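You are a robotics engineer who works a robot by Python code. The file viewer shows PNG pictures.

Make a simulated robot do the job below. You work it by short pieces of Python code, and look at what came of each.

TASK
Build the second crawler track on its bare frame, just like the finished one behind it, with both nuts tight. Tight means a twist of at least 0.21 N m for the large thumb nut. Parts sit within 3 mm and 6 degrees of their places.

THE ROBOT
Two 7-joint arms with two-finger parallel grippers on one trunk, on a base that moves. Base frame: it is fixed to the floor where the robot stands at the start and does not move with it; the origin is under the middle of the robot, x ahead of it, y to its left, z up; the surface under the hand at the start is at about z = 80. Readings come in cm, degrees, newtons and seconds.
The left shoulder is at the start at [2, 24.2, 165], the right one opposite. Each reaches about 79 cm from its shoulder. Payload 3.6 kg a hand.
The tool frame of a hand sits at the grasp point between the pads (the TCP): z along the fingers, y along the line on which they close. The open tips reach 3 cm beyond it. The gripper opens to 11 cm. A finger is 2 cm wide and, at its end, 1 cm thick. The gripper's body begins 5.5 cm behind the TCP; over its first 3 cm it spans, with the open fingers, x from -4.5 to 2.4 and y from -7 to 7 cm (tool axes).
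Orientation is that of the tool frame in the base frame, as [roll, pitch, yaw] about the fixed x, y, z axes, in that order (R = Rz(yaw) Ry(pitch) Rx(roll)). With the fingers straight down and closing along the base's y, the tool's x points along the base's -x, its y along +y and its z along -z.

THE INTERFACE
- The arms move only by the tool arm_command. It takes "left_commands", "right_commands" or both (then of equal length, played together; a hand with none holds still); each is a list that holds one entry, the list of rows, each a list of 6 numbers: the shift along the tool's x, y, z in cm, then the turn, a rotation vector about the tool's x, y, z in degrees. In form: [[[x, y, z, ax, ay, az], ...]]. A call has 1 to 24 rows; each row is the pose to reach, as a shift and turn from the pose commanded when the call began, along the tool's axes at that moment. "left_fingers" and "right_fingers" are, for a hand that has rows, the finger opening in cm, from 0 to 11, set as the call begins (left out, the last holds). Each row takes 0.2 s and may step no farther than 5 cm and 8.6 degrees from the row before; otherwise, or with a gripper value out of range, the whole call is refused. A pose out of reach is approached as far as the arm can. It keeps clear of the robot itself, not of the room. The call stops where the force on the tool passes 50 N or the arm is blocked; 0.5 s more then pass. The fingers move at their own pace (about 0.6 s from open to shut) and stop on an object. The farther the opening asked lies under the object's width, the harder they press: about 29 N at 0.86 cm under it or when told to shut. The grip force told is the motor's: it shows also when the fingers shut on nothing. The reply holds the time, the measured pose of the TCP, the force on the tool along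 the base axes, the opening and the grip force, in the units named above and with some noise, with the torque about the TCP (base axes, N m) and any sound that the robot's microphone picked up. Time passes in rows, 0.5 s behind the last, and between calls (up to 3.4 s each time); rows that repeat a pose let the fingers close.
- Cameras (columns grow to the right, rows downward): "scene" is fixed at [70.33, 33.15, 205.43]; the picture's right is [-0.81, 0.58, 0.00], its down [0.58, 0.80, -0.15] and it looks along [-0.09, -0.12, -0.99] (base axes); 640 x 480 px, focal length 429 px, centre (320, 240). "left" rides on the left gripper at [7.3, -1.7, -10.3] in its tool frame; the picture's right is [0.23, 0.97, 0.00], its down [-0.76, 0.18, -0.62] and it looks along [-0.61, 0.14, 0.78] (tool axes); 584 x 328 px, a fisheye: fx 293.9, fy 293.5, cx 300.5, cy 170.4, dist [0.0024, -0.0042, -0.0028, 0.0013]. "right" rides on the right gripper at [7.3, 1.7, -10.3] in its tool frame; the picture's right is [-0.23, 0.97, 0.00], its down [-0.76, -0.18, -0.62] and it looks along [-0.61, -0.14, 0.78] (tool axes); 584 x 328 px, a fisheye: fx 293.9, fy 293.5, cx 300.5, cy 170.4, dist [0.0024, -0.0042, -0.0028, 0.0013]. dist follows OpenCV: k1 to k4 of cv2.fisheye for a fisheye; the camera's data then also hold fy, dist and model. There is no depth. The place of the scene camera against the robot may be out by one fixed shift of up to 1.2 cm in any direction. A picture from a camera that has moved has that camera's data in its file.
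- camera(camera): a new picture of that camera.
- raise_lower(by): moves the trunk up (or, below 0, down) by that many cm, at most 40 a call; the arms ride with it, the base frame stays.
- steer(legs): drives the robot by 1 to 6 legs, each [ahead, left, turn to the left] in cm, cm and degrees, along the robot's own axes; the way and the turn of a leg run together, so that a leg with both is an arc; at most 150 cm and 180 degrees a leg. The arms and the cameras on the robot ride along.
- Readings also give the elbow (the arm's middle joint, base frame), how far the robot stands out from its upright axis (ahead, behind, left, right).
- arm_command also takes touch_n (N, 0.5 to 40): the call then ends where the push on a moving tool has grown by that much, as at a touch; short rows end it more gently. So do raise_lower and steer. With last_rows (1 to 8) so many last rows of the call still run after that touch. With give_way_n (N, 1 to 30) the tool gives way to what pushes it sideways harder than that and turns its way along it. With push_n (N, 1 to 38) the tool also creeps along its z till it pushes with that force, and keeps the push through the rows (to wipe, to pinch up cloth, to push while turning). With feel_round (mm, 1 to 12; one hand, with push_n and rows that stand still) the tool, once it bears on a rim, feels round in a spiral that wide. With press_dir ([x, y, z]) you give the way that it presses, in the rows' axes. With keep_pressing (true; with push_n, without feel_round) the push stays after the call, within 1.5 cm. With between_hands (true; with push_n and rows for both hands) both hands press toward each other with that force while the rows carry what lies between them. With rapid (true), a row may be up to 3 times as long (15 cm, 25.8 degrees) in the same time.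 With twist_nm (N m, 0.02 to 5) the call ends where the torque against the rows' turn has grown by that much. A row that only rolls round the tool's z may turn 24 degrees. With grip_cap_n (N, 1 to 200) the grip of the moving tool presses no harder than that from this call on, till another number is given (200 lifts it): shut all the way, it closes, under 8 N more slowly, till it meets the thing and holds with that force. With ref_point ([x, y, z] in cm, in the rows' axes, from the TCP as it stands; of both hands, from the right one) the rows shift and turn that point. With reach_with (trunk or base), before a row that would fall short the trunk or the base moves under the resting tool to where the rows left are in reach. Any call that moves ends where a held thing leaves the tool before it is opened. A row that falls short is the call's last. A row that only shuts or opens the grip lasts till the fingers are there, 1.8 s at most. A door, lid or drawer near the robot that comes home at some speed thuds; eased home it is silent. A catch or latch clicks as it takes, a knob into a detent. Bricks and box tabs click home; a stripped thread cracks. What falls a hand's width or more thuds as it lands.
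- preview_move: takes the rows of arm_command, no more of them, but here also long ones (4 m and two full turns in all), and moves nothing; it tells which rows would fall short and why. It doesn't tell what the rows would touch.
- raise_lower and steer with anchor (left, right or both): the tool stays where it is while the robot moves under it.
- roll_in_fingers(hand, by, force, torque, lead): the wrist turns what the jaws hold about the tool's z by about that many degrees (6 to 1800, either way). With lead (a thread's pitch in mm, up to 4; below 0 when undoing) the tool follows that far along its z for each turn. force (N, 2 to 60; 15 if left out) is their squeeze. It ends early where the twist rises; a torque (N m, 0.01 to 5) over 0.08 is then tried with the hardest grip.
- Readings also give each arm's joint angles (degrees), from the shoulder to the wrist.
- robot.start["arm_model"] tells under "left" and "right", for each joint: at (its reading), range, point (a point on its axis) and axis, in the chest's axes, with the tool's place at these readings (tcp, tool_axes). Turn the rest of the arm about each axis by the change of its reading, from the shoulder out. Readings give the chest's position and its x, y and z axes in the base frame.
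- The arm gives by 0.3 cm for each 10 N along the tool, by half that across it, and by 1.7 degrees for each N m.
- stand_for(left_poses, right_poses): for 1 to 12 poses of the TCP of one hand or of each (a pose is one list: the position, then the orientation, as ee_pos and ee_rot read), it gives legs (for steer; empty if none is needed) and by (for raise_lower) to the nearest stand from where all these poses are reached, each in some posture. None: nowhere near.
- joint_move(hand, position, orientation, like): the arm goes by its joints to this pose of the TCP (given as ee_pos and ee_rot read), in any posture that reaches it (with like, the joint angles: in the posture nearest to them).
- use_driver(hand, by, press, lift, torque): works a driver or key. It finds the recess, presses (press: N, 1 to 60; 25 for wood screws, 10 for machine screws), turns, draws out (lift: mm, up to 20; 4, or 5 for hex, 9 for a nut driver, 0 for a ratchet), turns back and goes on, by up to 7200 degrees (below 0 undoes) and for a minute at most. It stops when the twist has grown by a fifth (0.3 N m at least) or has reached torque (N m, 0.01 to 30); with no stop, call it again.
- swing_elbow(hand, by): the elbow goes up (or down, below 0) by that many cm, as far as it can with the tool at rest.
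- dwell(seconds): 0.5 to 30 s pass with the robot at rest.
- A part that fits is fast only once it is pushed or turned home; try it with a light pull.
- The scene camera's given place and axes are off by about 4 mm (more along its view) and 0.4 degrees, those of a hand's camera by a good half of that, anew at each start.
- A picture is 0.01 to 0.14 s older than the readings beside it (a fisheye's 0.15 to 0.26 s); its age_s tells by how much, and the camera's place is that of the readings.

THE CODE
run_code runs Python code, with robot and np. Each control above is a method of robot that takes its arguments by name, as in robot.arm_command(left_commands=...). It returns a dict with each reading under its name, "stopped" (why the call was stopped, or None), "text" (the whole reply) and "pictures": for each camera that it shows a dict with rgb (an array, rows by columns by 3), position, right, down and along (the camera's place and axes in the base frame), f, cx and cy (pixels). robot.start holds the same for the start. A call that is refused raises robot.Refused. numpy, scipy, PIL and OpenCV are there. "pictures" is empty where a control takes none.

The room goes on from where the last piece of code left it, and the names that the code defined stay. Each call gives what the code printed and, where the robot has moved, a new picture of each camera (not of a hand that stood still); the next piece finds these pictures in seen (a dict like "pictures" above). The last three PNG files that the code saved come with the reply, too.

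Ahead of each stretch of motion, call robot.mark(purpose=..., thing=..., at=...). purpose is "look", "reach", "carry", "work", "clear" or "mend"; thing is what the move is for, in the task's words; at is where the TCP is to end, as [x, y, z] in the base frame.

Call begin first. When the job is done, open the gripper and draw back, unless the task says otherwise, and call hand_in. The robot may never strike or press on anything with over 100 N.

Request:
begin()

```text
The code runs in /workdir/runs/start0.
time: 0.0
left_ee_pos: [37.22, 17.68, 108.18]
left_ee_rot: [-180.0, 0.0, -180.0]
left_force: [0.3, -0.5, -0.3]
left_torque: [-0.04, 0.0, -0.01]
left_gripper_width: 10.98
left_grip_force: 0.1
left_joint angles: [10.1, 3.1, -17.6, 71.7, 35.4, -96.5, 45.2]
left_elbow: [10.16, 24.91, 134.74]
right_ee_pos: [32.11, -13.49, 113.01]
right_ee_rot: [-180.0, 0.1, -179.9]
right_force: [0.9, -0.3, 0.0]
right_torque: [-0.01, -0.02, 0.0]
right_gripper_width: 11.01
right_grip_force: 0.0
right_joint angles: [-0.7, -2.8, -16.5, 92.0, 34.0, -112.5, 53.2]
right_elbow: [4.37, -21.79, 133.66]
trunk travel left (down, up): [-76.3, 0.0]
robot x, y, heading: [0.22, 0.15, 0.1]
stands out: [43.1, 27.1, 31.1, 29.8]
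chest position: [-0.01, 0.02, 164.93]
chest axes: [[1.0, 0.0, 0.0008], [0.0, 1.0, 0.0], [-0.0008, 0.0, 1.0]]
at 0 s; pictures: scene, right, left
```

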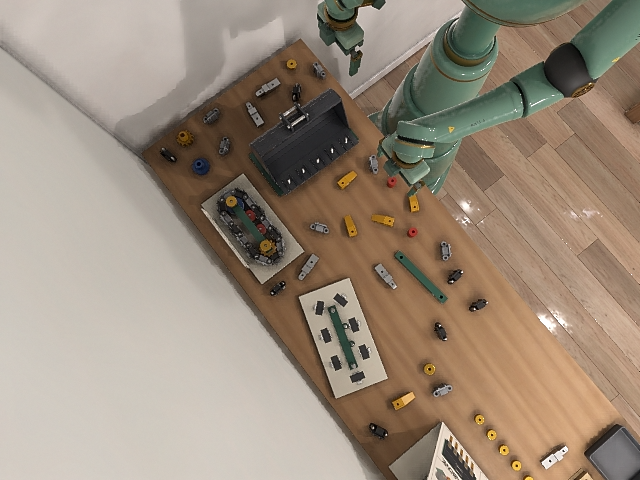

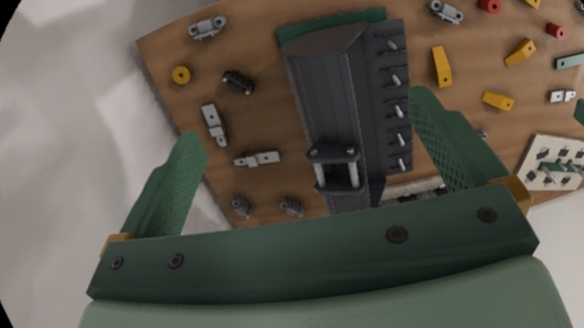

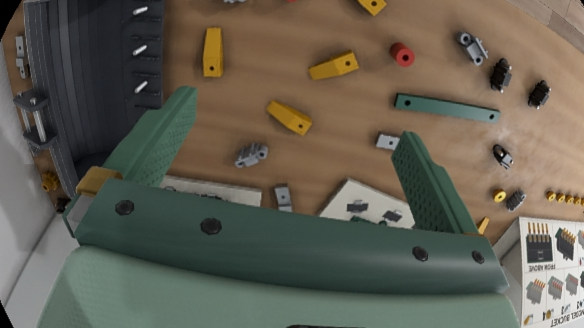

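```python
import numpy as np, cv2
from PIL import Image
print(robot.start.keys())
for k,p in robot.start['pictures'].items():
    print(k, {a:(b if a!='rgb' else b.shape) for a,b in p.items()})
print(robot.start['arm_model'])
def crop(img, x0,y0,x1,y1, s, name):
    im = Image.fromarray(img[y0:y1,x0:x1]).resize(((x1-x0)*s,(y1-y0)*s), Image.BICUBIC)
    im.save(name)
sc = robot.start['pictures']['scene']['rgb']
crop(sc,190,160,320,295,8,'a.png')
crop(sc,280,260,410,410,7,'b.png')
crop(sc,130,30,640,480,2,'c.png')
```

```text
dict_keys(['stopped', 'text', 'time', 'left_ee_pos', 'left_ee_rot', 'left_force', 'left_torque', 'left_gripper_width', 'left_grip_force', 'left_joint angles', 'left_elbow', 'right_ee_pos', 'right_ee_rot', 'right_force', 'right_torque', 'right_gripper_width', 'right_grip_force', 'right_joint angles', 'right_elbow', 'trunk travel left (down, up)', 'robot x, y, heading', 'stands out', 'chest position', 'chest axes', 'pictures', 'arm_model'])
scene {'position': array([ 70.33,  33.15, 205.43]), 'right': array([-0.8124,  0.5832,  0.    ]), 'down': array([ 0.5768,  0.8035, -0.1471]), 'along': array([-0.0858, -0.1195, -0.9891]), 'f': 429.2, 'cx': 320.0, 'cy': 240.0, 'age_s': 0.027, 'rgb': (480, 640, 3)}
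right {'position': array([ 24.93, -11.67, 123.18]), 'right': array([0.2276, 0.9737, 0.0013]), 'down': array([ 0.7616, -0.1788,  0.6229]), 'along': array([ 0.6068, -0.1407, -0.7823]), 'f': 293.9, 'cx': 300.5, 'cy': 170.4, 'fy': 293.5, 'dist': array([ 0.0024, -0.0042, -0.0028,  0.0013]), 'model': 'fisheye', 'age_s': 0.175, 'rgb': (328, 584, 3)}
left {'position': array([ 29.9 ,  15.91, 118.54]), 'right': array([-2.277e-01,  9.737e-01,  5.000e-04]), 'down': array([0.7612, 0.1777, 0.6237]), 'along': array([ 0.6072,  0.1424, -0.7817]), 'f': 293.9, 'cx': 300.5, 'cy': 170.4, 'fy': 293.5, 'dist': array([ 0.0024, -0.0042, -0.0028,  0.0013]), 'model': 'fisheye', 'age_s': 0.222, 'rgb': (328, 584, 3)}
{'left': {'at': [10.1, 3.13, -17.63, 71.68, 35.38, -96.53, 45.16], 'range': [[-66.0, 170.0], [-23.0, 147.0], [-147.0, 147.0], [2.0, 144.0], [-164.0, 164.0], [-164.0, 164.0], [-172.0, 172.0]], 'point': [[1.96, 17.36, 0.03], [1.96, 24.17, 0.03], [3.6, 24.68, -9.17], [10.17, 24.99, -30.2], [18.54, 22.93, -34.59], [37.12, 17.65, -37.83], [37.11, 17.65, -43.33]], 'axis': [[0.0, -1.0, 0.0], [0.9845, 0.0, 0.1756], [-0.1754, -0.0547, 0.983], [-0.289, -0.9516, -0.1045], [-0.9486, 0.2699, 0.1655], [-0.6136, -0.6105, 0.5007], [0.0008, 0.0002, 1.0]], 'slides': [False, False, False, False, False, False, False], 'tcp': [37.1, 17.64, -56.83], 'tool_axes': [[-1.0, -0.0001, 0.0008], [-0.0001, 1.0, -0.0002], [-0.0008, -0.0002, -1.0]]}, 'right': {'at': [-0.73, -2.79, -16.53, 91.95, 33.96, -112.51, 53.24], 'range': [[-66.0, 170.0], [-23.0, 147.0], [-147.0, 147.0], [2.0, 144.0], [-164.0, 164.0], [-164.0, 164.0], [-172.0, 172.0]], 'point': [[1.96, -17.37, 0.03], [1.96, -24.17, 0.03], [1.84, -23.72, -9.32], [4.37, -21.83, -31.13], [13.26, -19.06, -33.71], [32.04, -13.52, -33.0], [32.03, -13.52, -38.5]], 'axis':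 [[0.0, -1.0, 0.0], [-0.9999, 0.0, 0.0124], [-0.0124, 0.0486, -0.9987], [0.284, -0.9575, -0.0502], [0.9586, 0.2824, 0.036], [0.6932, -0.5182, -0.5009], [-0.001, 0.0, -1.0]], 'slides': [False, False, False, False, False, False, False], 'tcp': [32.02, -13.52, -52.0], 'tool_axes': [[-1.0, 0.0, 0.001], [0.0, 1.0, 0.0], [-0.001, 0.0, -1.0]]}}
at 0 s; pictures: a.png, b.png, c.png
```

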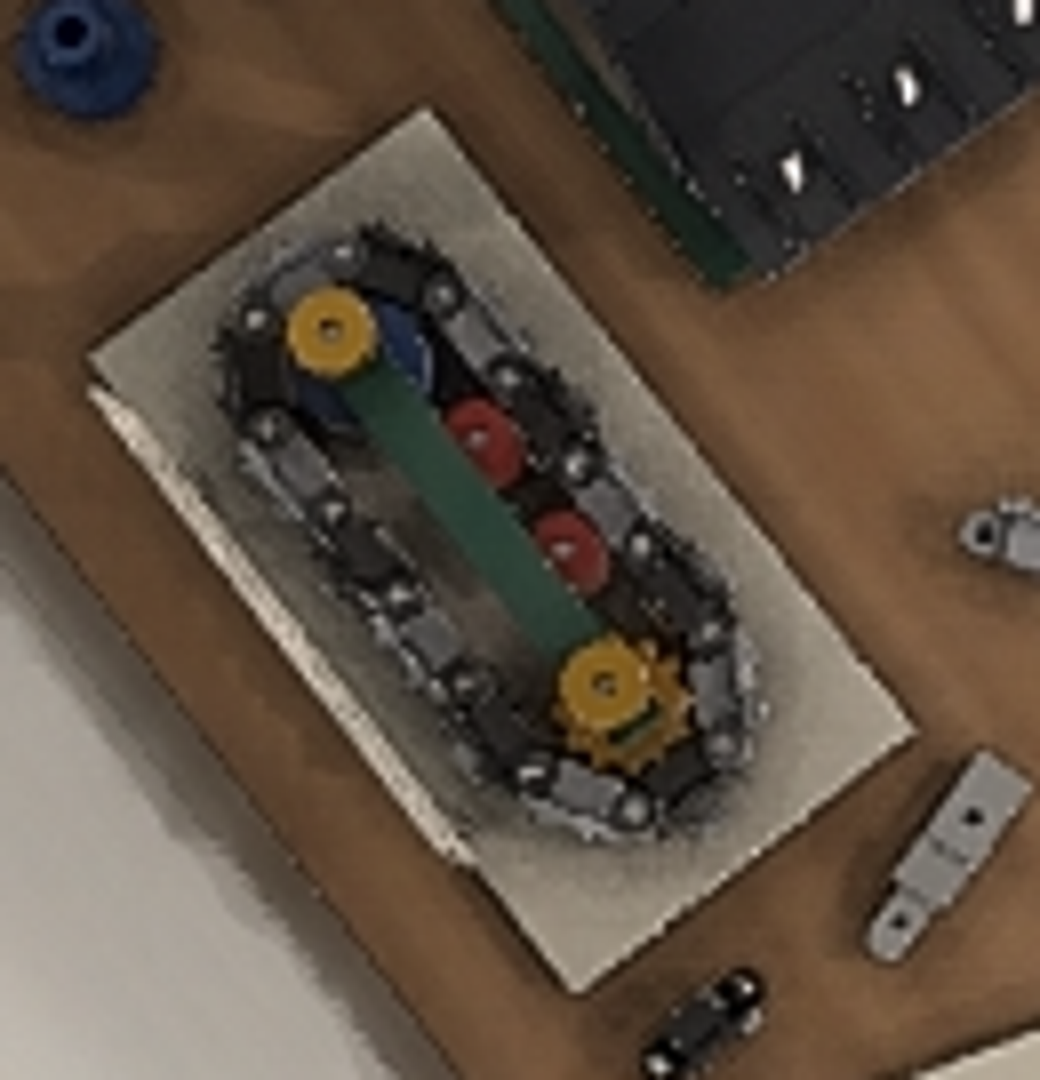

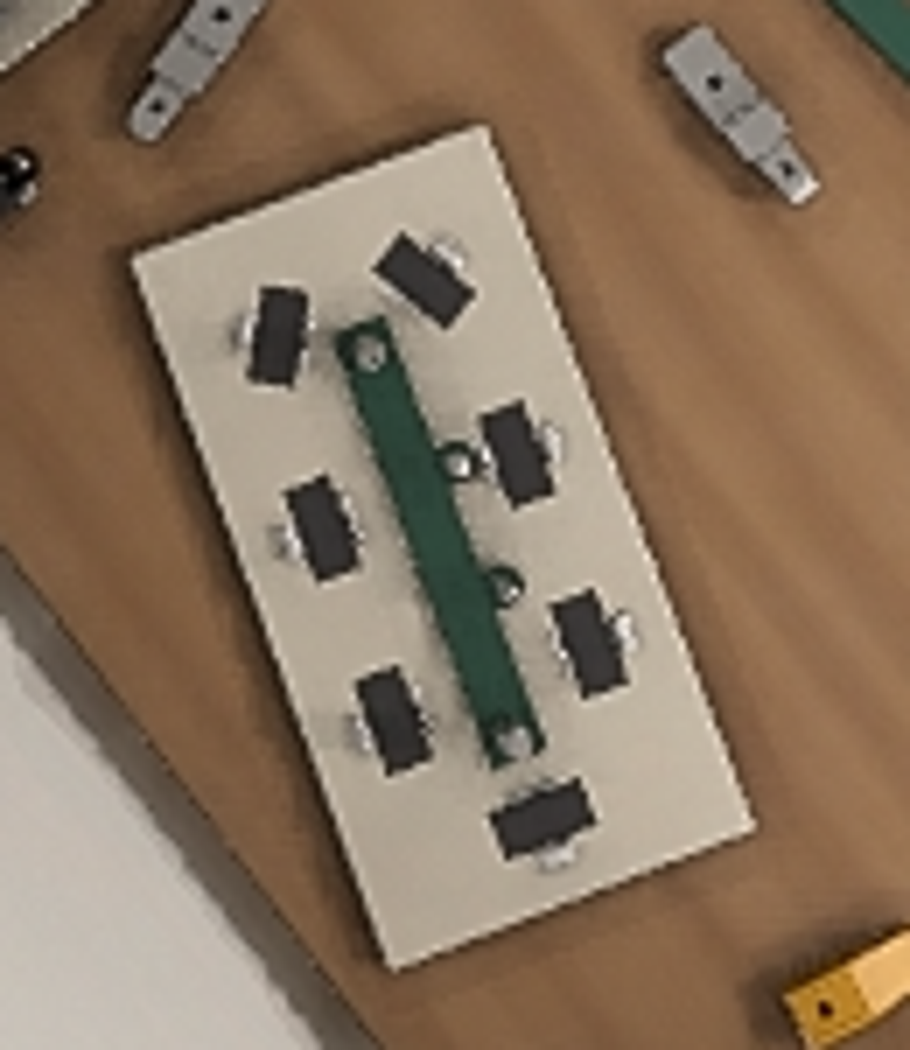

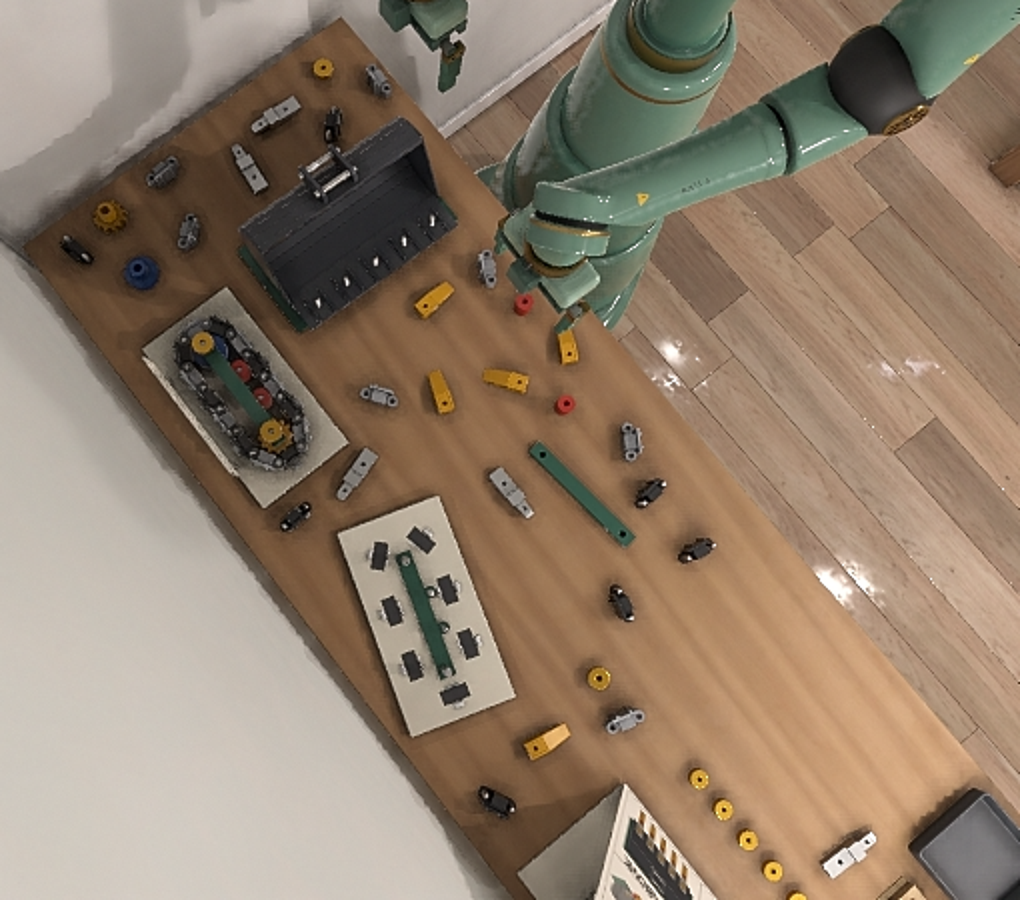

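```python
from scipy.spatial.transform import Rotation as Rot
def proj(cam, P):
    P=np.asarray(P,float); d=P-cam['position']
    x=d@cam['right']; y=d@cam['down']; z=d@cam['along']
    if cam.get('model')=='fisheye':
        r=np.hypot(x,y); th=np.arctan2(r,z); k=cam['dist']
        td=th*(1+k[0]*th**2+k[1]*th**4+k[2]*th**6+k[3]*th**8)
        s=td/np.maximum(r,1e-9)
        return np.stack([cam['cx']+cam['f']*x*s, cam['cy']+cam['fy']*y*s],-1)
    return np.stack([cam['cx']+cam['f']*x/z, cam['cy']+cam['f']*y/z],-1)
def ray(cam, u, v):
    if cam.get('model')=='fisheye':
        a=(u-cam['cx'])/cam['f']; b=(v-cam['cy'])/cam['fy']; td=np.hypot(a,b); th=td; k=cam['dist']
        for _ in range(12):
            th=td/(1+k[0]*th**2+k[1]*th**4+k[2]*th**6+k[3]*th**8)
        s=np.sin(th)/max(td,1e-9); d=a*s*cam['right']+b*s*cam['down']+np.cos(th)*cam['along']
    else:
        d=(u-cam['cx'])/cam['f']*cam['right']+(v-cam['cy'])/cam['f']*cam['down']+cam['along']
    return d/np.linalg.norm(d)
def onz(cam,u,v,z):
    d=ray(cam,u,v); return cam['position']+d*(z-cam['position'][2])/d[2]
def topdown(cam, xr, yr, z, ppc, name=None, grid=5, gain=1.0, img=None, gam=1.0):
    # picture: up = +x, left = +y
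    xs=np.arange(xr[1],xr[0],-1/ppc); ys=np.arange(yr[1],yr[0],-1/ppc)
    X,Y=np.meshgrid(xs,ys,indexing='ij')
    uv=proj(cam,np.stack([X,Y,np.full_like(X,z)],-1)).astype(np.float32)
    src=cam['rgb'] if img is None else img
    out=cv2.remap(src.astype(np.float32),uv[...,0],uv[...,1],cv2.INTER_CUBIC)
    out=np.clip(255*(np.clip(out*gain,0,255)/255)**gam,0,255).astype(np.uint8).copy()
    if grid:
        for x in np.arange(np.ceil(xr[0]/grid)*grid,xr[1],grid):
            r=int(round((xr[1]-x)*ppc)); cv2.line(out,(0,r),(10,r),(0,255,255),1); cv2.putText(out,'%g'%x,(12,r+4),0,0.4,(0,255,255),1)
            for y in np.arange(np.ceil(yr[0]/grid)*grid,yr[1],grid):
                c=int(round((yr[1]-y)*ppc)); cv2.circle(out,(c,r),1,(0,255,255),-1)
        for y in np.arange(np.ceil(yr[0]/grid)*grid,yr[1],grid):
            c=int(round((yr[1]-y)*ppc)); cv2.line(out,(c,0),(c,10),(0,255,255),1); cv2.putText(out,'%g'%y,(c-8,22),0,0.4,(0,255,255),1)
    if name: Image.fromarray(out).save(name)
    return out
ims=[]
for i in range(8):
    r=robot.camera(camera='scene'); ims.append(r['pictures']['scene']['rgb'].astype(float))
print(r['text'])
S0=dict(r['pictures']['scene']); S0['rgb']=np.mean(ims,0)
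print(np.std(ims,0).mean())
topdown(S0,(20,90),(-45,25),80,16,'a.png',gam=0.75)
topdown(S0,(20,90),(10,90),80,16,'b.png',gam=0.75)
```

```text
taken
0.7215697163693429
at 0 s; pictures: a.png, b.png
```

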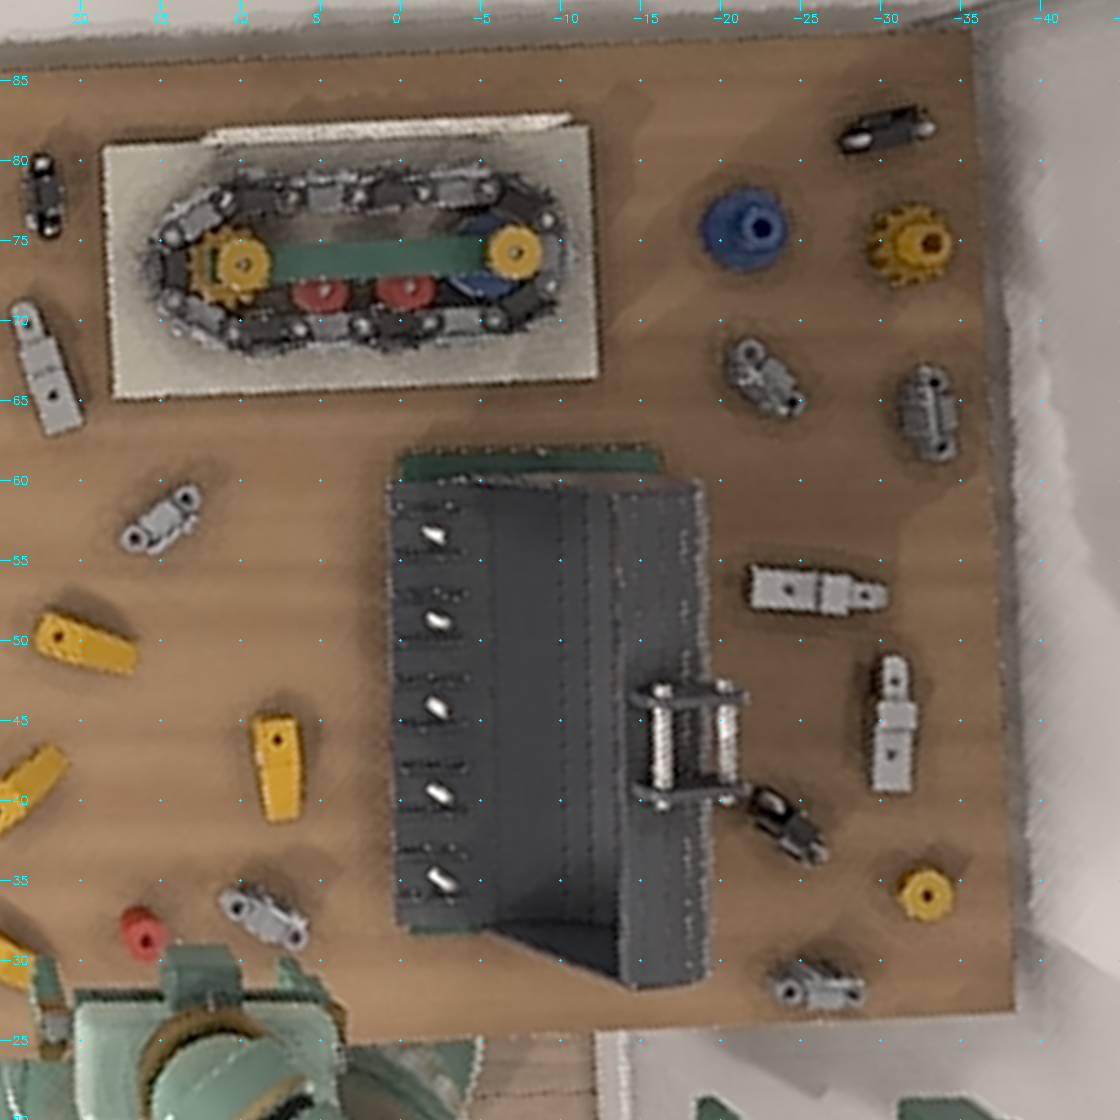

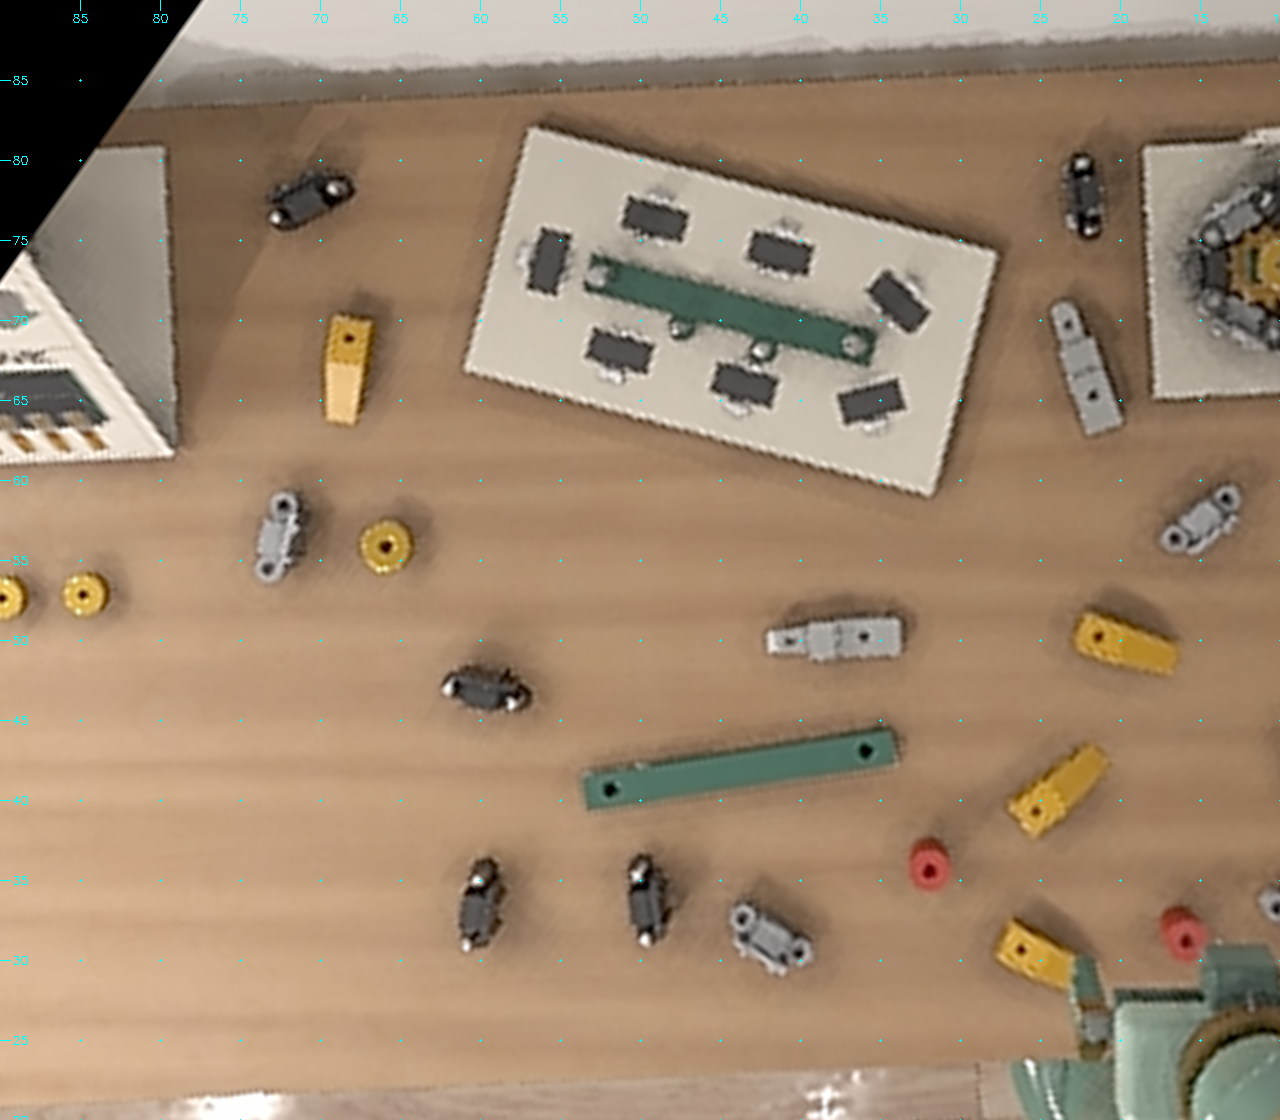

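```python
def P(x,y,z,yaw=180): return [x,y,z,180,0,yaw]
tests={
 'frameL':dict(left_poses=[P(76,49,83),P(73,56,83),P(65,36,83),P(71,34,83)]),
 'frameR':dict(right_poses=[P(76,49,83),P(73,56,83),P(65,36,83),P(71,34,83)]),
 'cornerR':dict(right_poses=[P(81,-30,82),P(75,-21,82),P(64,-32,82)]),
 'nearR':dict(right_poses=[P(34,-32,82),P(28,-25,82),P(38,-24,82)]),
 'nearL':dict(left_poses=[P(33,50,82),P(33,60,82),P(47,60,82),P(32,42,82)]),
 'allL':dict(left_poses=[P(33,50,82),P(33,60,82),P(47,60,82),P(32,42,82),P(76,49,83),P(73,56,83),P(65,36,83),P(71,34,83),P(77,70,82),P(77,22,82)]),
 'lookL':dict(left_poses=[P(73,10,95),P(73,-5,95)]),
}
for k,v in tests.items():
    try:
        r=robot.stand_for(**v); print(k,r['text'])
    except Exception as e: print(k,'ERR',e)
print([m for m in dir(robot) if not m.startswith('_')])
crop(robot.start['pictures']['left']['rgb'],292,0,584,328,4,'a.png')
crop(robot.start['pictures']['right']['rgb'],120,0,400,240,4,'b.png')
```

```text
frameL legs: [[15.0, 22.5, 0.0], [0.0, 0.0, -15.0]]
by: -50.0
frameR legs: [[7.5, 37.5, 0.0], [0.0, 0.0, 60.0]]
by: -50.0
cornerR legs: [[15.0, 0.0, 0.0], [0.0, 0.0, 30.0]]
by: -50.0
nearR legs: []
by: -30.0
nearL legs: []
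by: -70.0
allL legs: None
by: None
lookL legs: [[7.5, -7.5, 0.0], [0.0, 0.0, -30.0]]
by: -50.0
['Refused', 'start']
at 0 s; pictures: scene, a.png, b.png
```

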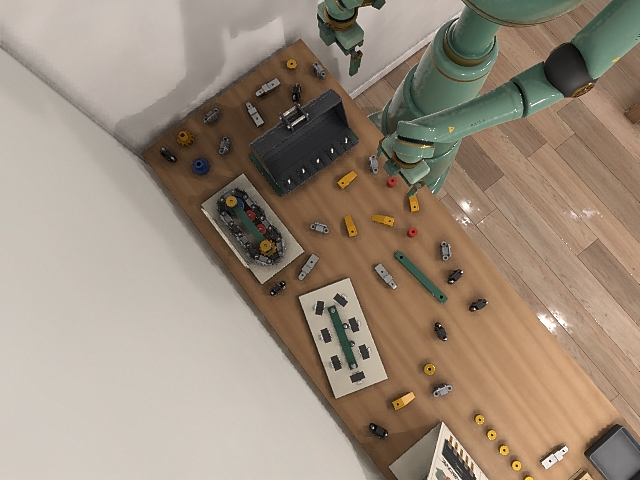

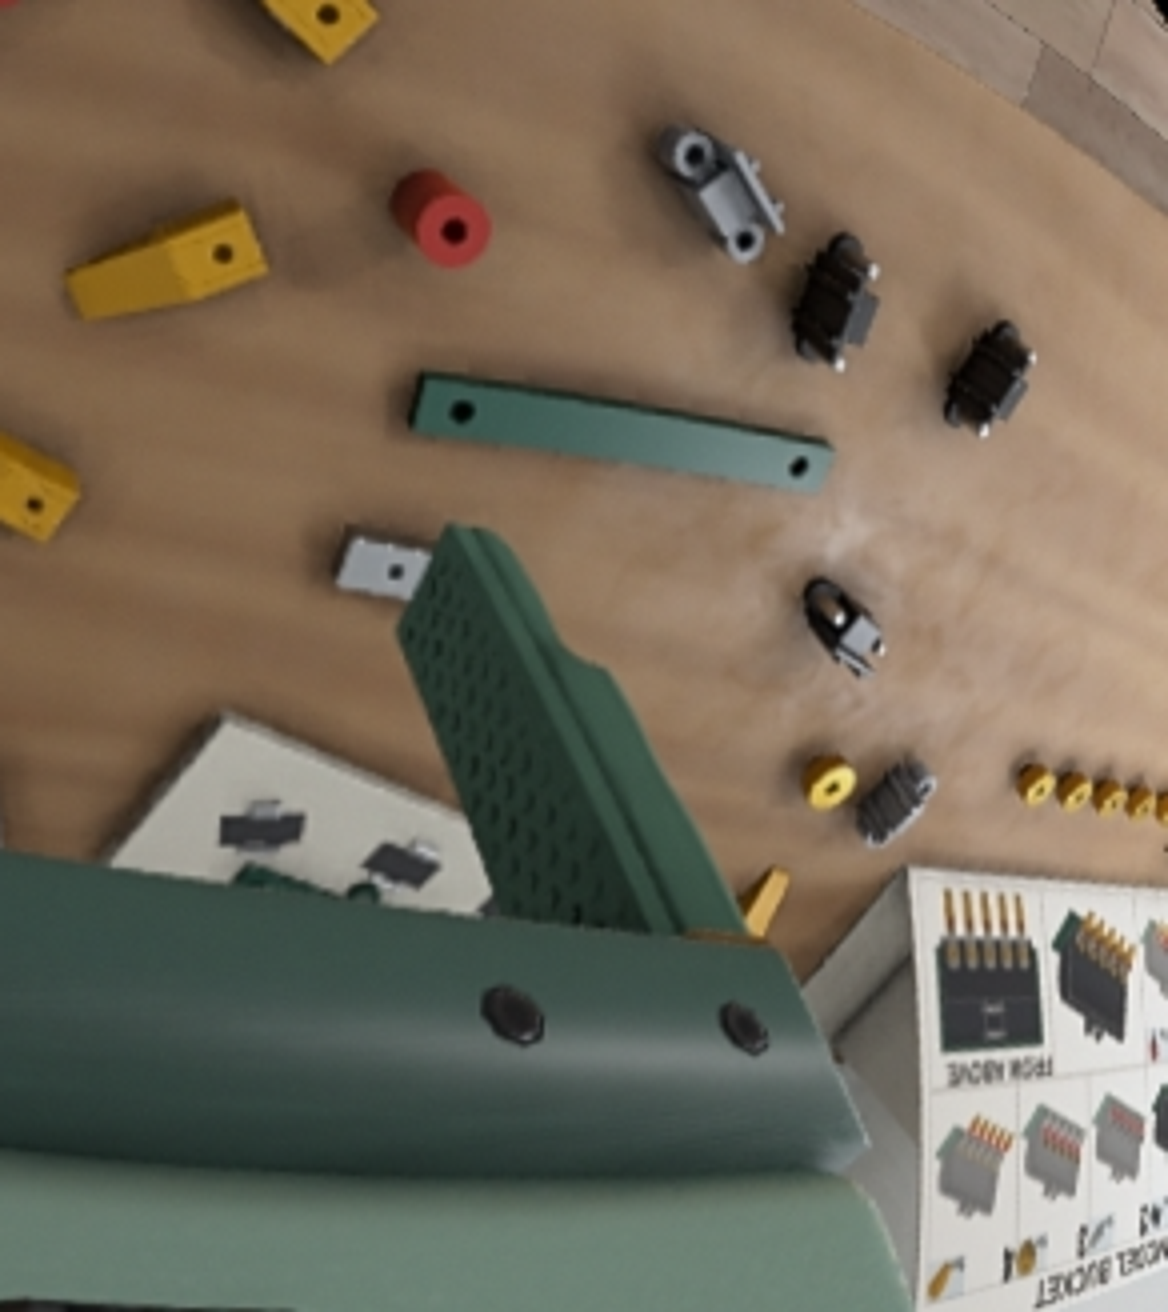

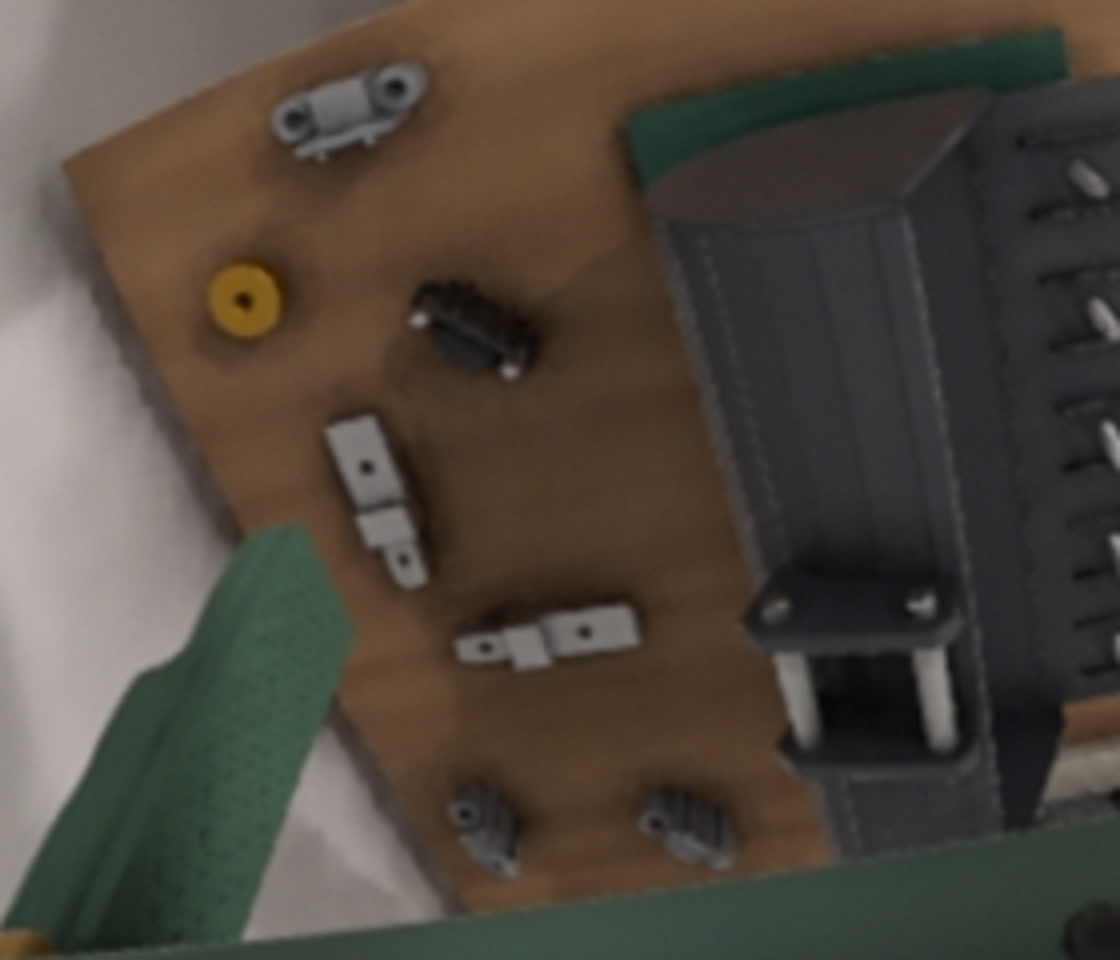

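```python
for i in range(3):
    r=robot.camera(camera='left'); p=r['pictures']['left']; print(r.keys(), p['position'],p['right'],p['along'],p['age_s'])
crop(S0['rgb'].astype(np.uint8),290,0,530,220,5,'a.png')
for uv,z in [((355,100),0),((440,32),0),((352,93),8),((301,39),80),((142,155),80),((384,479),80),((632,419),80),((0,42),80)]:
    print(uv,z,onz(S0,*uv,z).round(1))
crop(S0['rgb'].astype(np.uint8),0,0,320,240,4,'b.png')
```

```text
dict_keys(['stopped', 'text', 'taken', 'pictures']) [ 29.9   15.91 118.54] [-2.277e-01  9.737e-01  5.000e-04] [ 0.6072  0.1424 -0.7817] 0.222
dict_keys(['stopped', 'text', 'taken', 'pictures']) [ 29.9   15.91 118.54] [-2.277e-01  9.737e-01  5.000e-04] [ 0.6072  0.1424 -0.7817] 0.222
dict_keys(['stopped', 'text', 'taken', 'pictures']) [ 29.9   15.91 118.54] [-2.277e-01  9.737e-01  5.000e-04] [ 0.6072  0.1424 -0.7817] 0.222
(355, 100) 0 [ -3.9 -39.8  -0. ]
(440, 32) 0 [-62.3 -44.3   0. ]
(352, 93) 8 [ -2.  -40.7   8. ]
(301, 39) 80 [ 26.7 -37.9  80. ]
(142, 155) 80 [ 88.2 -34.9  80. ]
(384, 479) 80 [83.7 81.7 80. ]
(632, 419) 80 [ 18.3 109.5  80. ]
(0, 42) 80 [104.9 -92.8  80. ]
at 0 s; pictures: a.png, b.png
```

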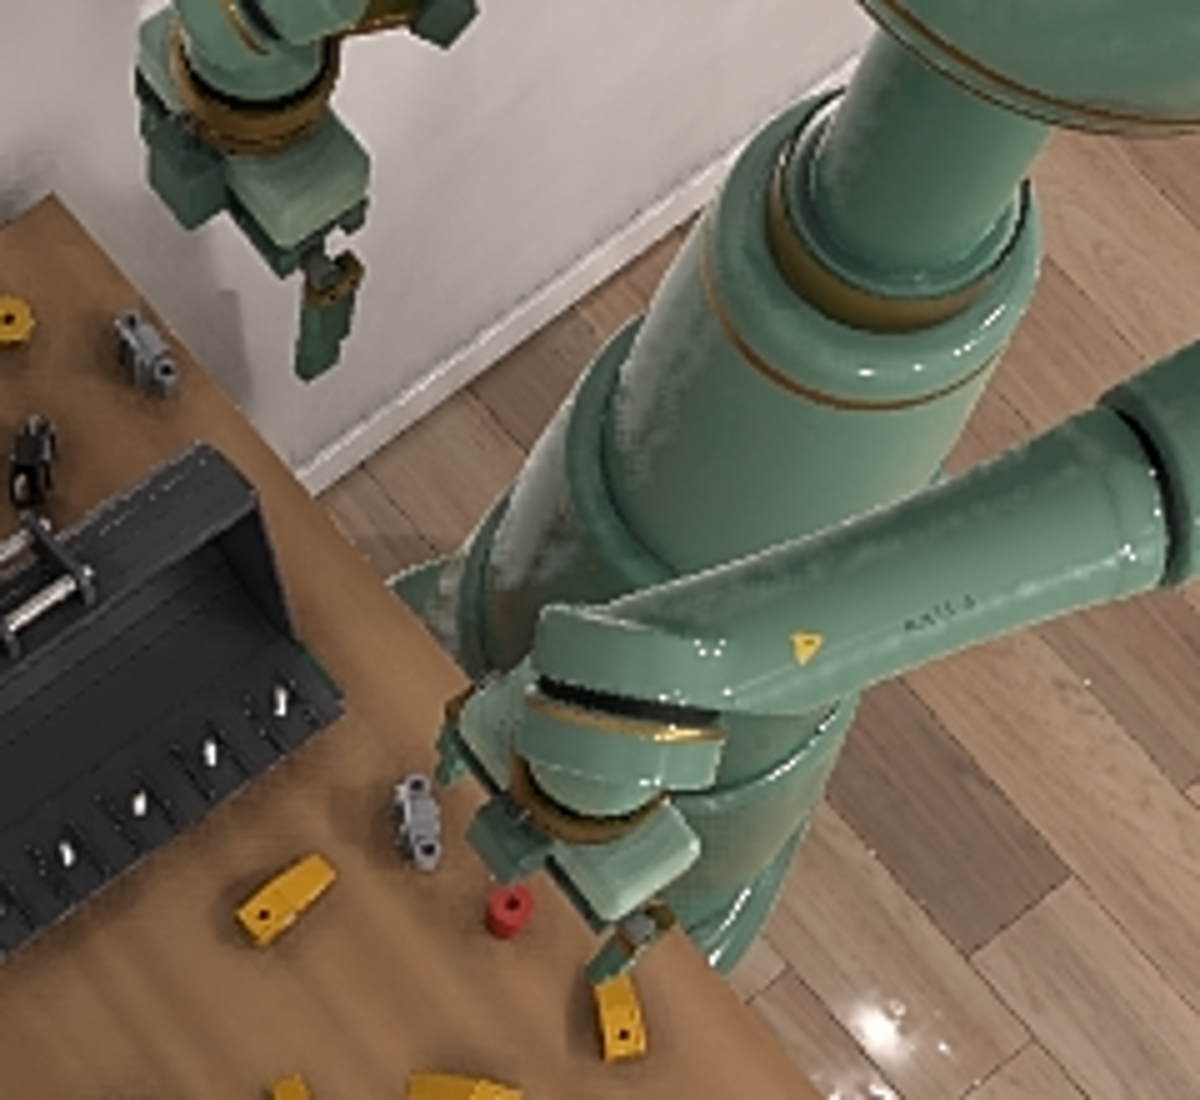

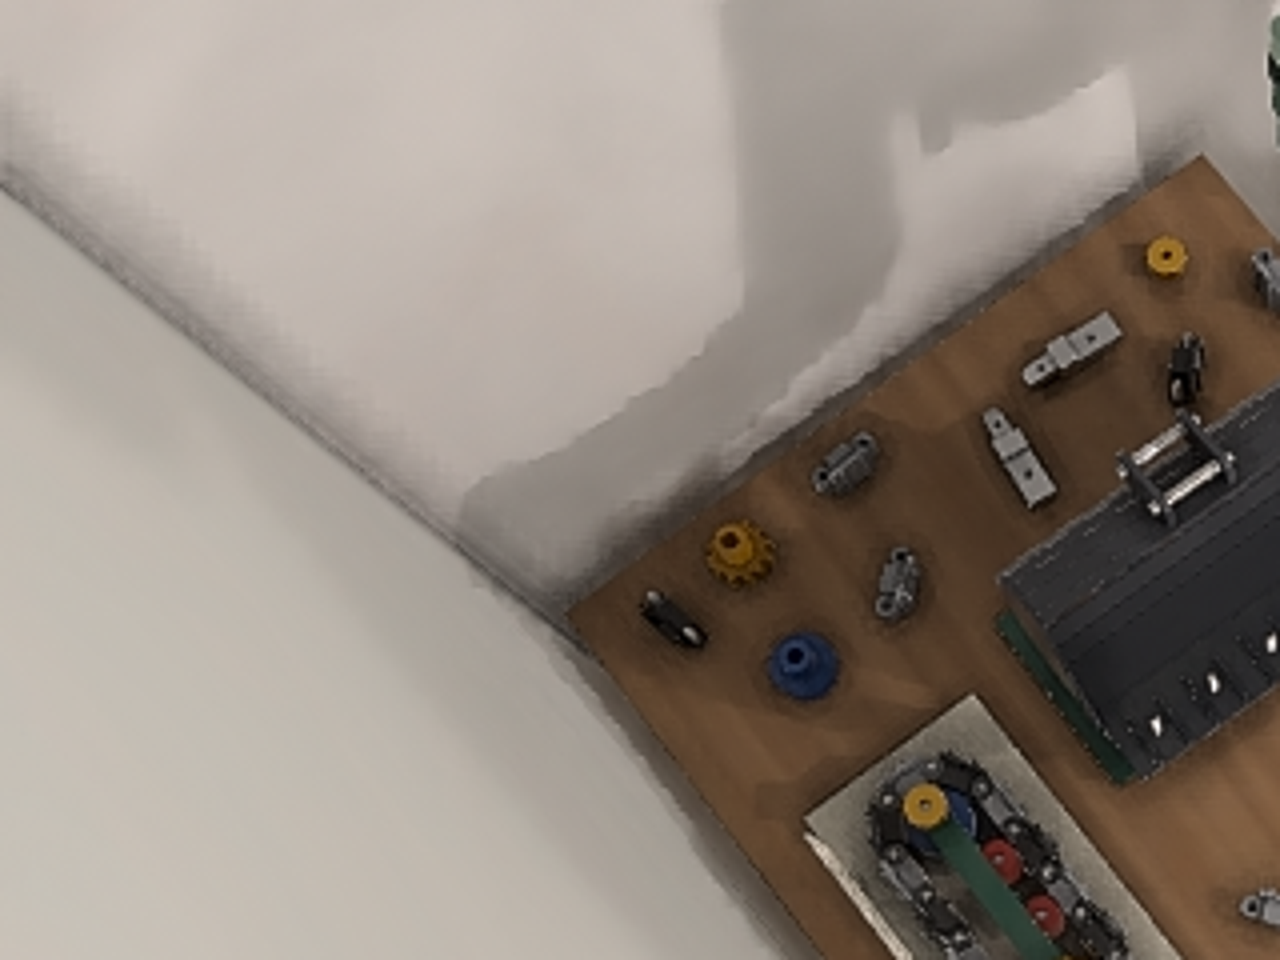

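```python
s=5; x0,y0=290,0
im=np.array(Image.fromarray(S0['rgb'].astype(np.uint8)[0:220,290:530]).resize((240*s,220*s),Image.BICUBIC))
def drawc(im,cam,c,r,z,col):
    t=np.linspace(0,2*np.pi,100); Pn=np.stack([c[0]+r*np.cos(t),c[1]+r*np.sin(t),np.full_like(t,z)],-1)
    uv=(proj(cam,Pn)+0.5-[x0,y0])*s
    cv2.polylines(im,[uv.astype(np.int32)],True,col,1)
for z,r,col in [(80,10,(255,0,0)),(80,12,(255,255,0)),(60,12,(0,255,255)),(100,10,(255,0,255)),(10,27,(0,0,255))]:
    drawc(im,S0,(0,0),r,z,col)
Image.fromarray(im).save('a.png')
AM=robot.start['arm_model']
def fk(hand,q,full=False):
    m=AM[hand]; R=np.eye(3); t=np.zeros(3); pts=[];axs=[]
    for i in range(7):
        a=np.array(m['axis'][i]);a=a/np.linalg.norm(a); p=np.array(m['point'][i])
        pts.append(R@p+t); axs.append(R@a)
        Ri=Rot.from_rotvec(a*np.radians(q[i]-m['at'][i])).as_matrix()
        t=R@(p-Ri@p)+t; R=R@Ri
    T=R@np.array(m['tcp'])+t; Rt=R@np.array(m['tool_axes']).T
    return (T,Rt,np.array(pts),np.array(axs)) if full else (T,Rt)
print(fk('left',[0,0,0,0,0,0,0],True))
print(fk('left',[0,0,0,2,0,0,0],True)[2])
```

```text
(array([  1.97402783,  24.16417073, -78.97785243]), array([[-1.00000028e+00, -1.20108246e-04,  2.59170582e-04],
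       [-1.20258513e-04,  1.00000002e+00,  3.77852014e-05],
       [-2.59195120e-04,  3.76740620e-05, -1.00000031e+00]]), array([[ 1.96000000e+00,  1.73600000e+01,  3.00000000e-02],
       [ 1.96000000e+00,  2.41700000e+01,  3.00000000e-02],
       [ 1.96121454e+00,  2.41689852e+01, -9.32893677e+00],
       [ 4.87950272e+00,  2.41667936e+01, -3.11693921e+01],
       [ 1.96230669e+00,  2.41673663e+01, -4.03923291e+01],
       [ 1.97303208e+00,  2.41739481e+01, -5.99778401e+01],
       [ 1.96972888e+00,  2.41709606e+01, -6.54778474e+01]]), array([[ 0.00000000e+00, -1.00000000e+00,  0.00000000e+00],
       [ 9.99999974e-01,  0.00000000e+00,  2.30207863e-04],
       [-2.96703808e-04, -9.72424239e-05,  9.99999951e-01],
       [ 7.61023861e-06, -9.99999997e-01, -7.76204643e-05],
       [-3.34624278e-04, -9.14325782e-05,  9.99999940e-01],
       [-9.83401551e-05, -8.65981977e-01,  5.00075200e-01],
       [-2.59170494e-04, -3.77851886e-05,  9.99999966e-01]]))
[[ 1.96000000e+00  1.73600000e+01  3.00000000e-02]
 [ 1.96000000e+00  2.41700000e+01  3.00000000e-02]
 [ 1.96121454e+00  2.41689852e+01 -9.32893677e+00]
 [ 4.87950272e+00  2.41667936e+01 -3.11693921e+01]
 [ 2.28595962e+00  2.41673763e+01 -4.04885194e+01]
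 [ 2.98020298e+00  2.41739623e+01 -6.00617252e+01]
 [ 3.16884926e+00  2.41709760e+01 -6.55584973e+01]]
at 0 s; pictures: a.png
```

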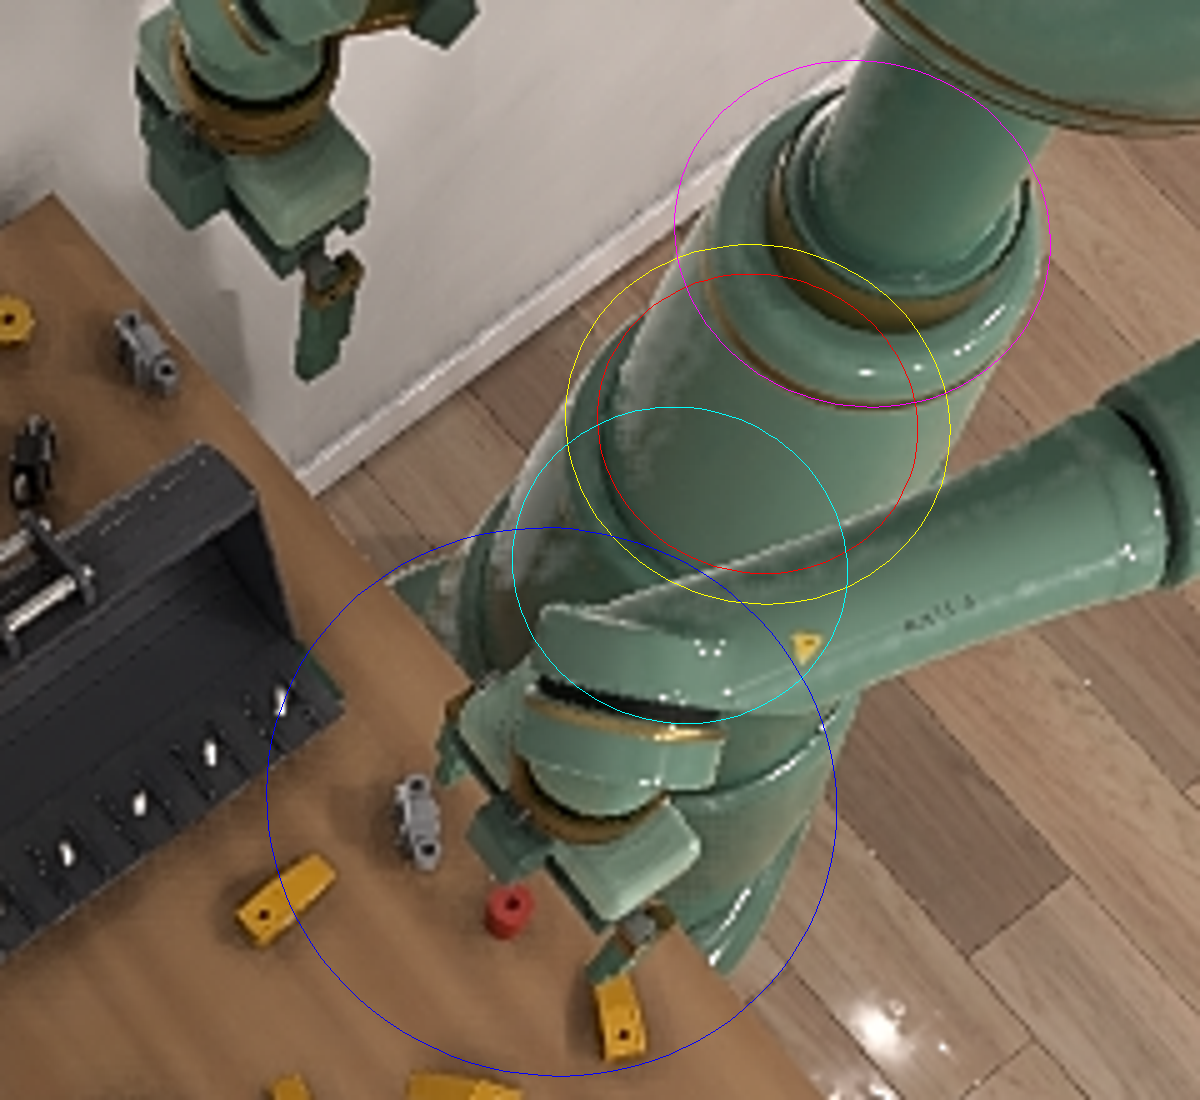

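```python
import time, pickle
from scipy.spatial.transform import Slerp
ST=dict(robot.start); LOG=[]; PICS={}
def upd(r):
    global ST
    for k,v in r.items():
        if k not in ('pictures',): ST[k]=v
    LOG.append({k:v for k,v in r.items() if k!='pictures'})
    return r
def Rm(rpy): return Rot.from_euler('xyz',rpy,degrees=True).as_matrix()
def Rdown(yaw): return Rm([180,0,yaw])
def pose(hand='left'): return np.array(ST[hand+'_ee_pos'],float), Rm(ST[hand+'_ee_rot'])
def yaw_of(R): return np.degrees(np.arctan2(R[1,0],R[0,0]))
def torows(p0,R0,ps,Rs):
    return [list(np.round(R0.T@(p-p0),3))+list(np.round(Rot.from_matrix(R0.T@R).as_rotvec(degrees=True),3)) for p,R in zip(ps,Rs)]
def show(r,hand='left'):
    print('t=%.1f'%r['time'],'stop:',r['stopped'],'| pos',r[hand+'_ee_pos'],'rot',r[hand+'_ee_rot'],'F',r[hand+'_force'],'T',r[hand+'_torque'],'w',r[hand+'_gripper_width'],'gf',r[hand+'_grip_force'],'\n   q',r[hand+'_joint angles'],'elbow',r[hand+'_elbow'],'base',r['robot x, y, heading'],'chest',r['chest position'])
    known=('time','left_','right_','trunk travel','robot x','stands out','chest')
    for l in r['text'].split('\n'):
        if not l.startswith(known): print('   >>',l)
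p0,R0=pose('right')
tgt=np.array([-1,-28,97.])
rows=torows(p0,R0,[p0+(tgt-p0)*s for s in np.linspace(0.1,1,10)],[R0]*10)
print(robot.preview_move(right_commands=[rows])['text'])
```

```text
every row is in reach
at 0 s; pictures: scene
```

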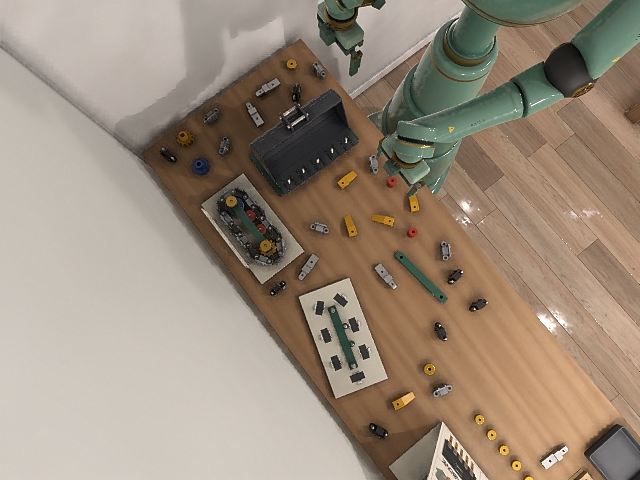

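```python
def base_pose():
    c=np.array(ST['chest position']); ax=np.array(ST['chest axes'])[0]
    return np.array([c[0],c[1],np.degrees(np.arctan2(ax[1],ax[0]))])
def leg_to(x,y,h,frm=None):
    b=base_pose() if frm is None else np.array(frm,float)
    th=np.radians(h-b[2]); a=-(np.radians(b[2])+th/2); d=np.array([x-b[0],y-b[1]])
    v=np.array([[np.cos(a),-np.sin(a)],[np.sin(a),np.cos(a)]])@d/np.sinc(th/2/np.pi)
    return [round(float(v[0]),2),round(float(v[1]),2),round(float(np.degrees(th)),2)]
def ride(x,y,h,hand='left'):
    b=base_pose(); p,R=pose(hand); Rz=Rm([0,0,h-b[2]])
    return Rz@(p-[b[0],b[1],0])+[x,y,0]
lg=leg_to(10.5,15,-35); print(lg)
robot.mark(purpose='reach',thing='dark track link',at=list(ride(10.5,15,-35).round(1)))
r=upd(robot.steer(legs=[lg])); print(r['text'])
```

```text
[5.61, 17.72, -35.0]
time: 7.0
left_ee_pos: [50.02, 8.84, 107.98]
left_ee_rot: [-179.9, 0.0, 147.4]
left_force: [0.8, 0.6, 0.5]
left_torque: [0.04, 0.0, 0.0]
left_gripper_width: 10.98
left_grip_force: 0.1
left_joint angles: [10.1, 3.1, -17.6, 71.6, 35.4, -96.5, 45.2]
left_elbow: [31.29, 29.75, 134.74]
right_ee_pos: [29.01, -14.71, 112.94]
right_ee_rot: [-180.0, 0.1, 147.5]
right_force: [0.1, -0.4, 0.2]
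right_torque: [0.0, -0.03, -0.03]
right_gripper_width: 11.01
right_grip_force: 0.0
right_joint angles: [0.7, 1.5, -21.2, 92.0, 38.6, -112.6, 58.1]
right_elbow: [0.84, -8.66, 133.76]
trunk travel left (down, up): [-76.3, 0.0]
robot x, y, heading: [9.32, 13.98, -32.5]
stands out: [43.1, 31.3, 31.1, 30.2]
chest position: [9.27, 13.97, 164.96]
chest axes: [[0.8436, -0.537, 0.0008], [0.537, 0.8436, 0.0], [-0.0006, 0.0004, 1.0]]
stops so far: 1
stopped in leg 1: the robot was blocked (the scanner: something stands in the base's way); the commanded pose is now the measured one
at 7 s; pictures: scene, right, left
```

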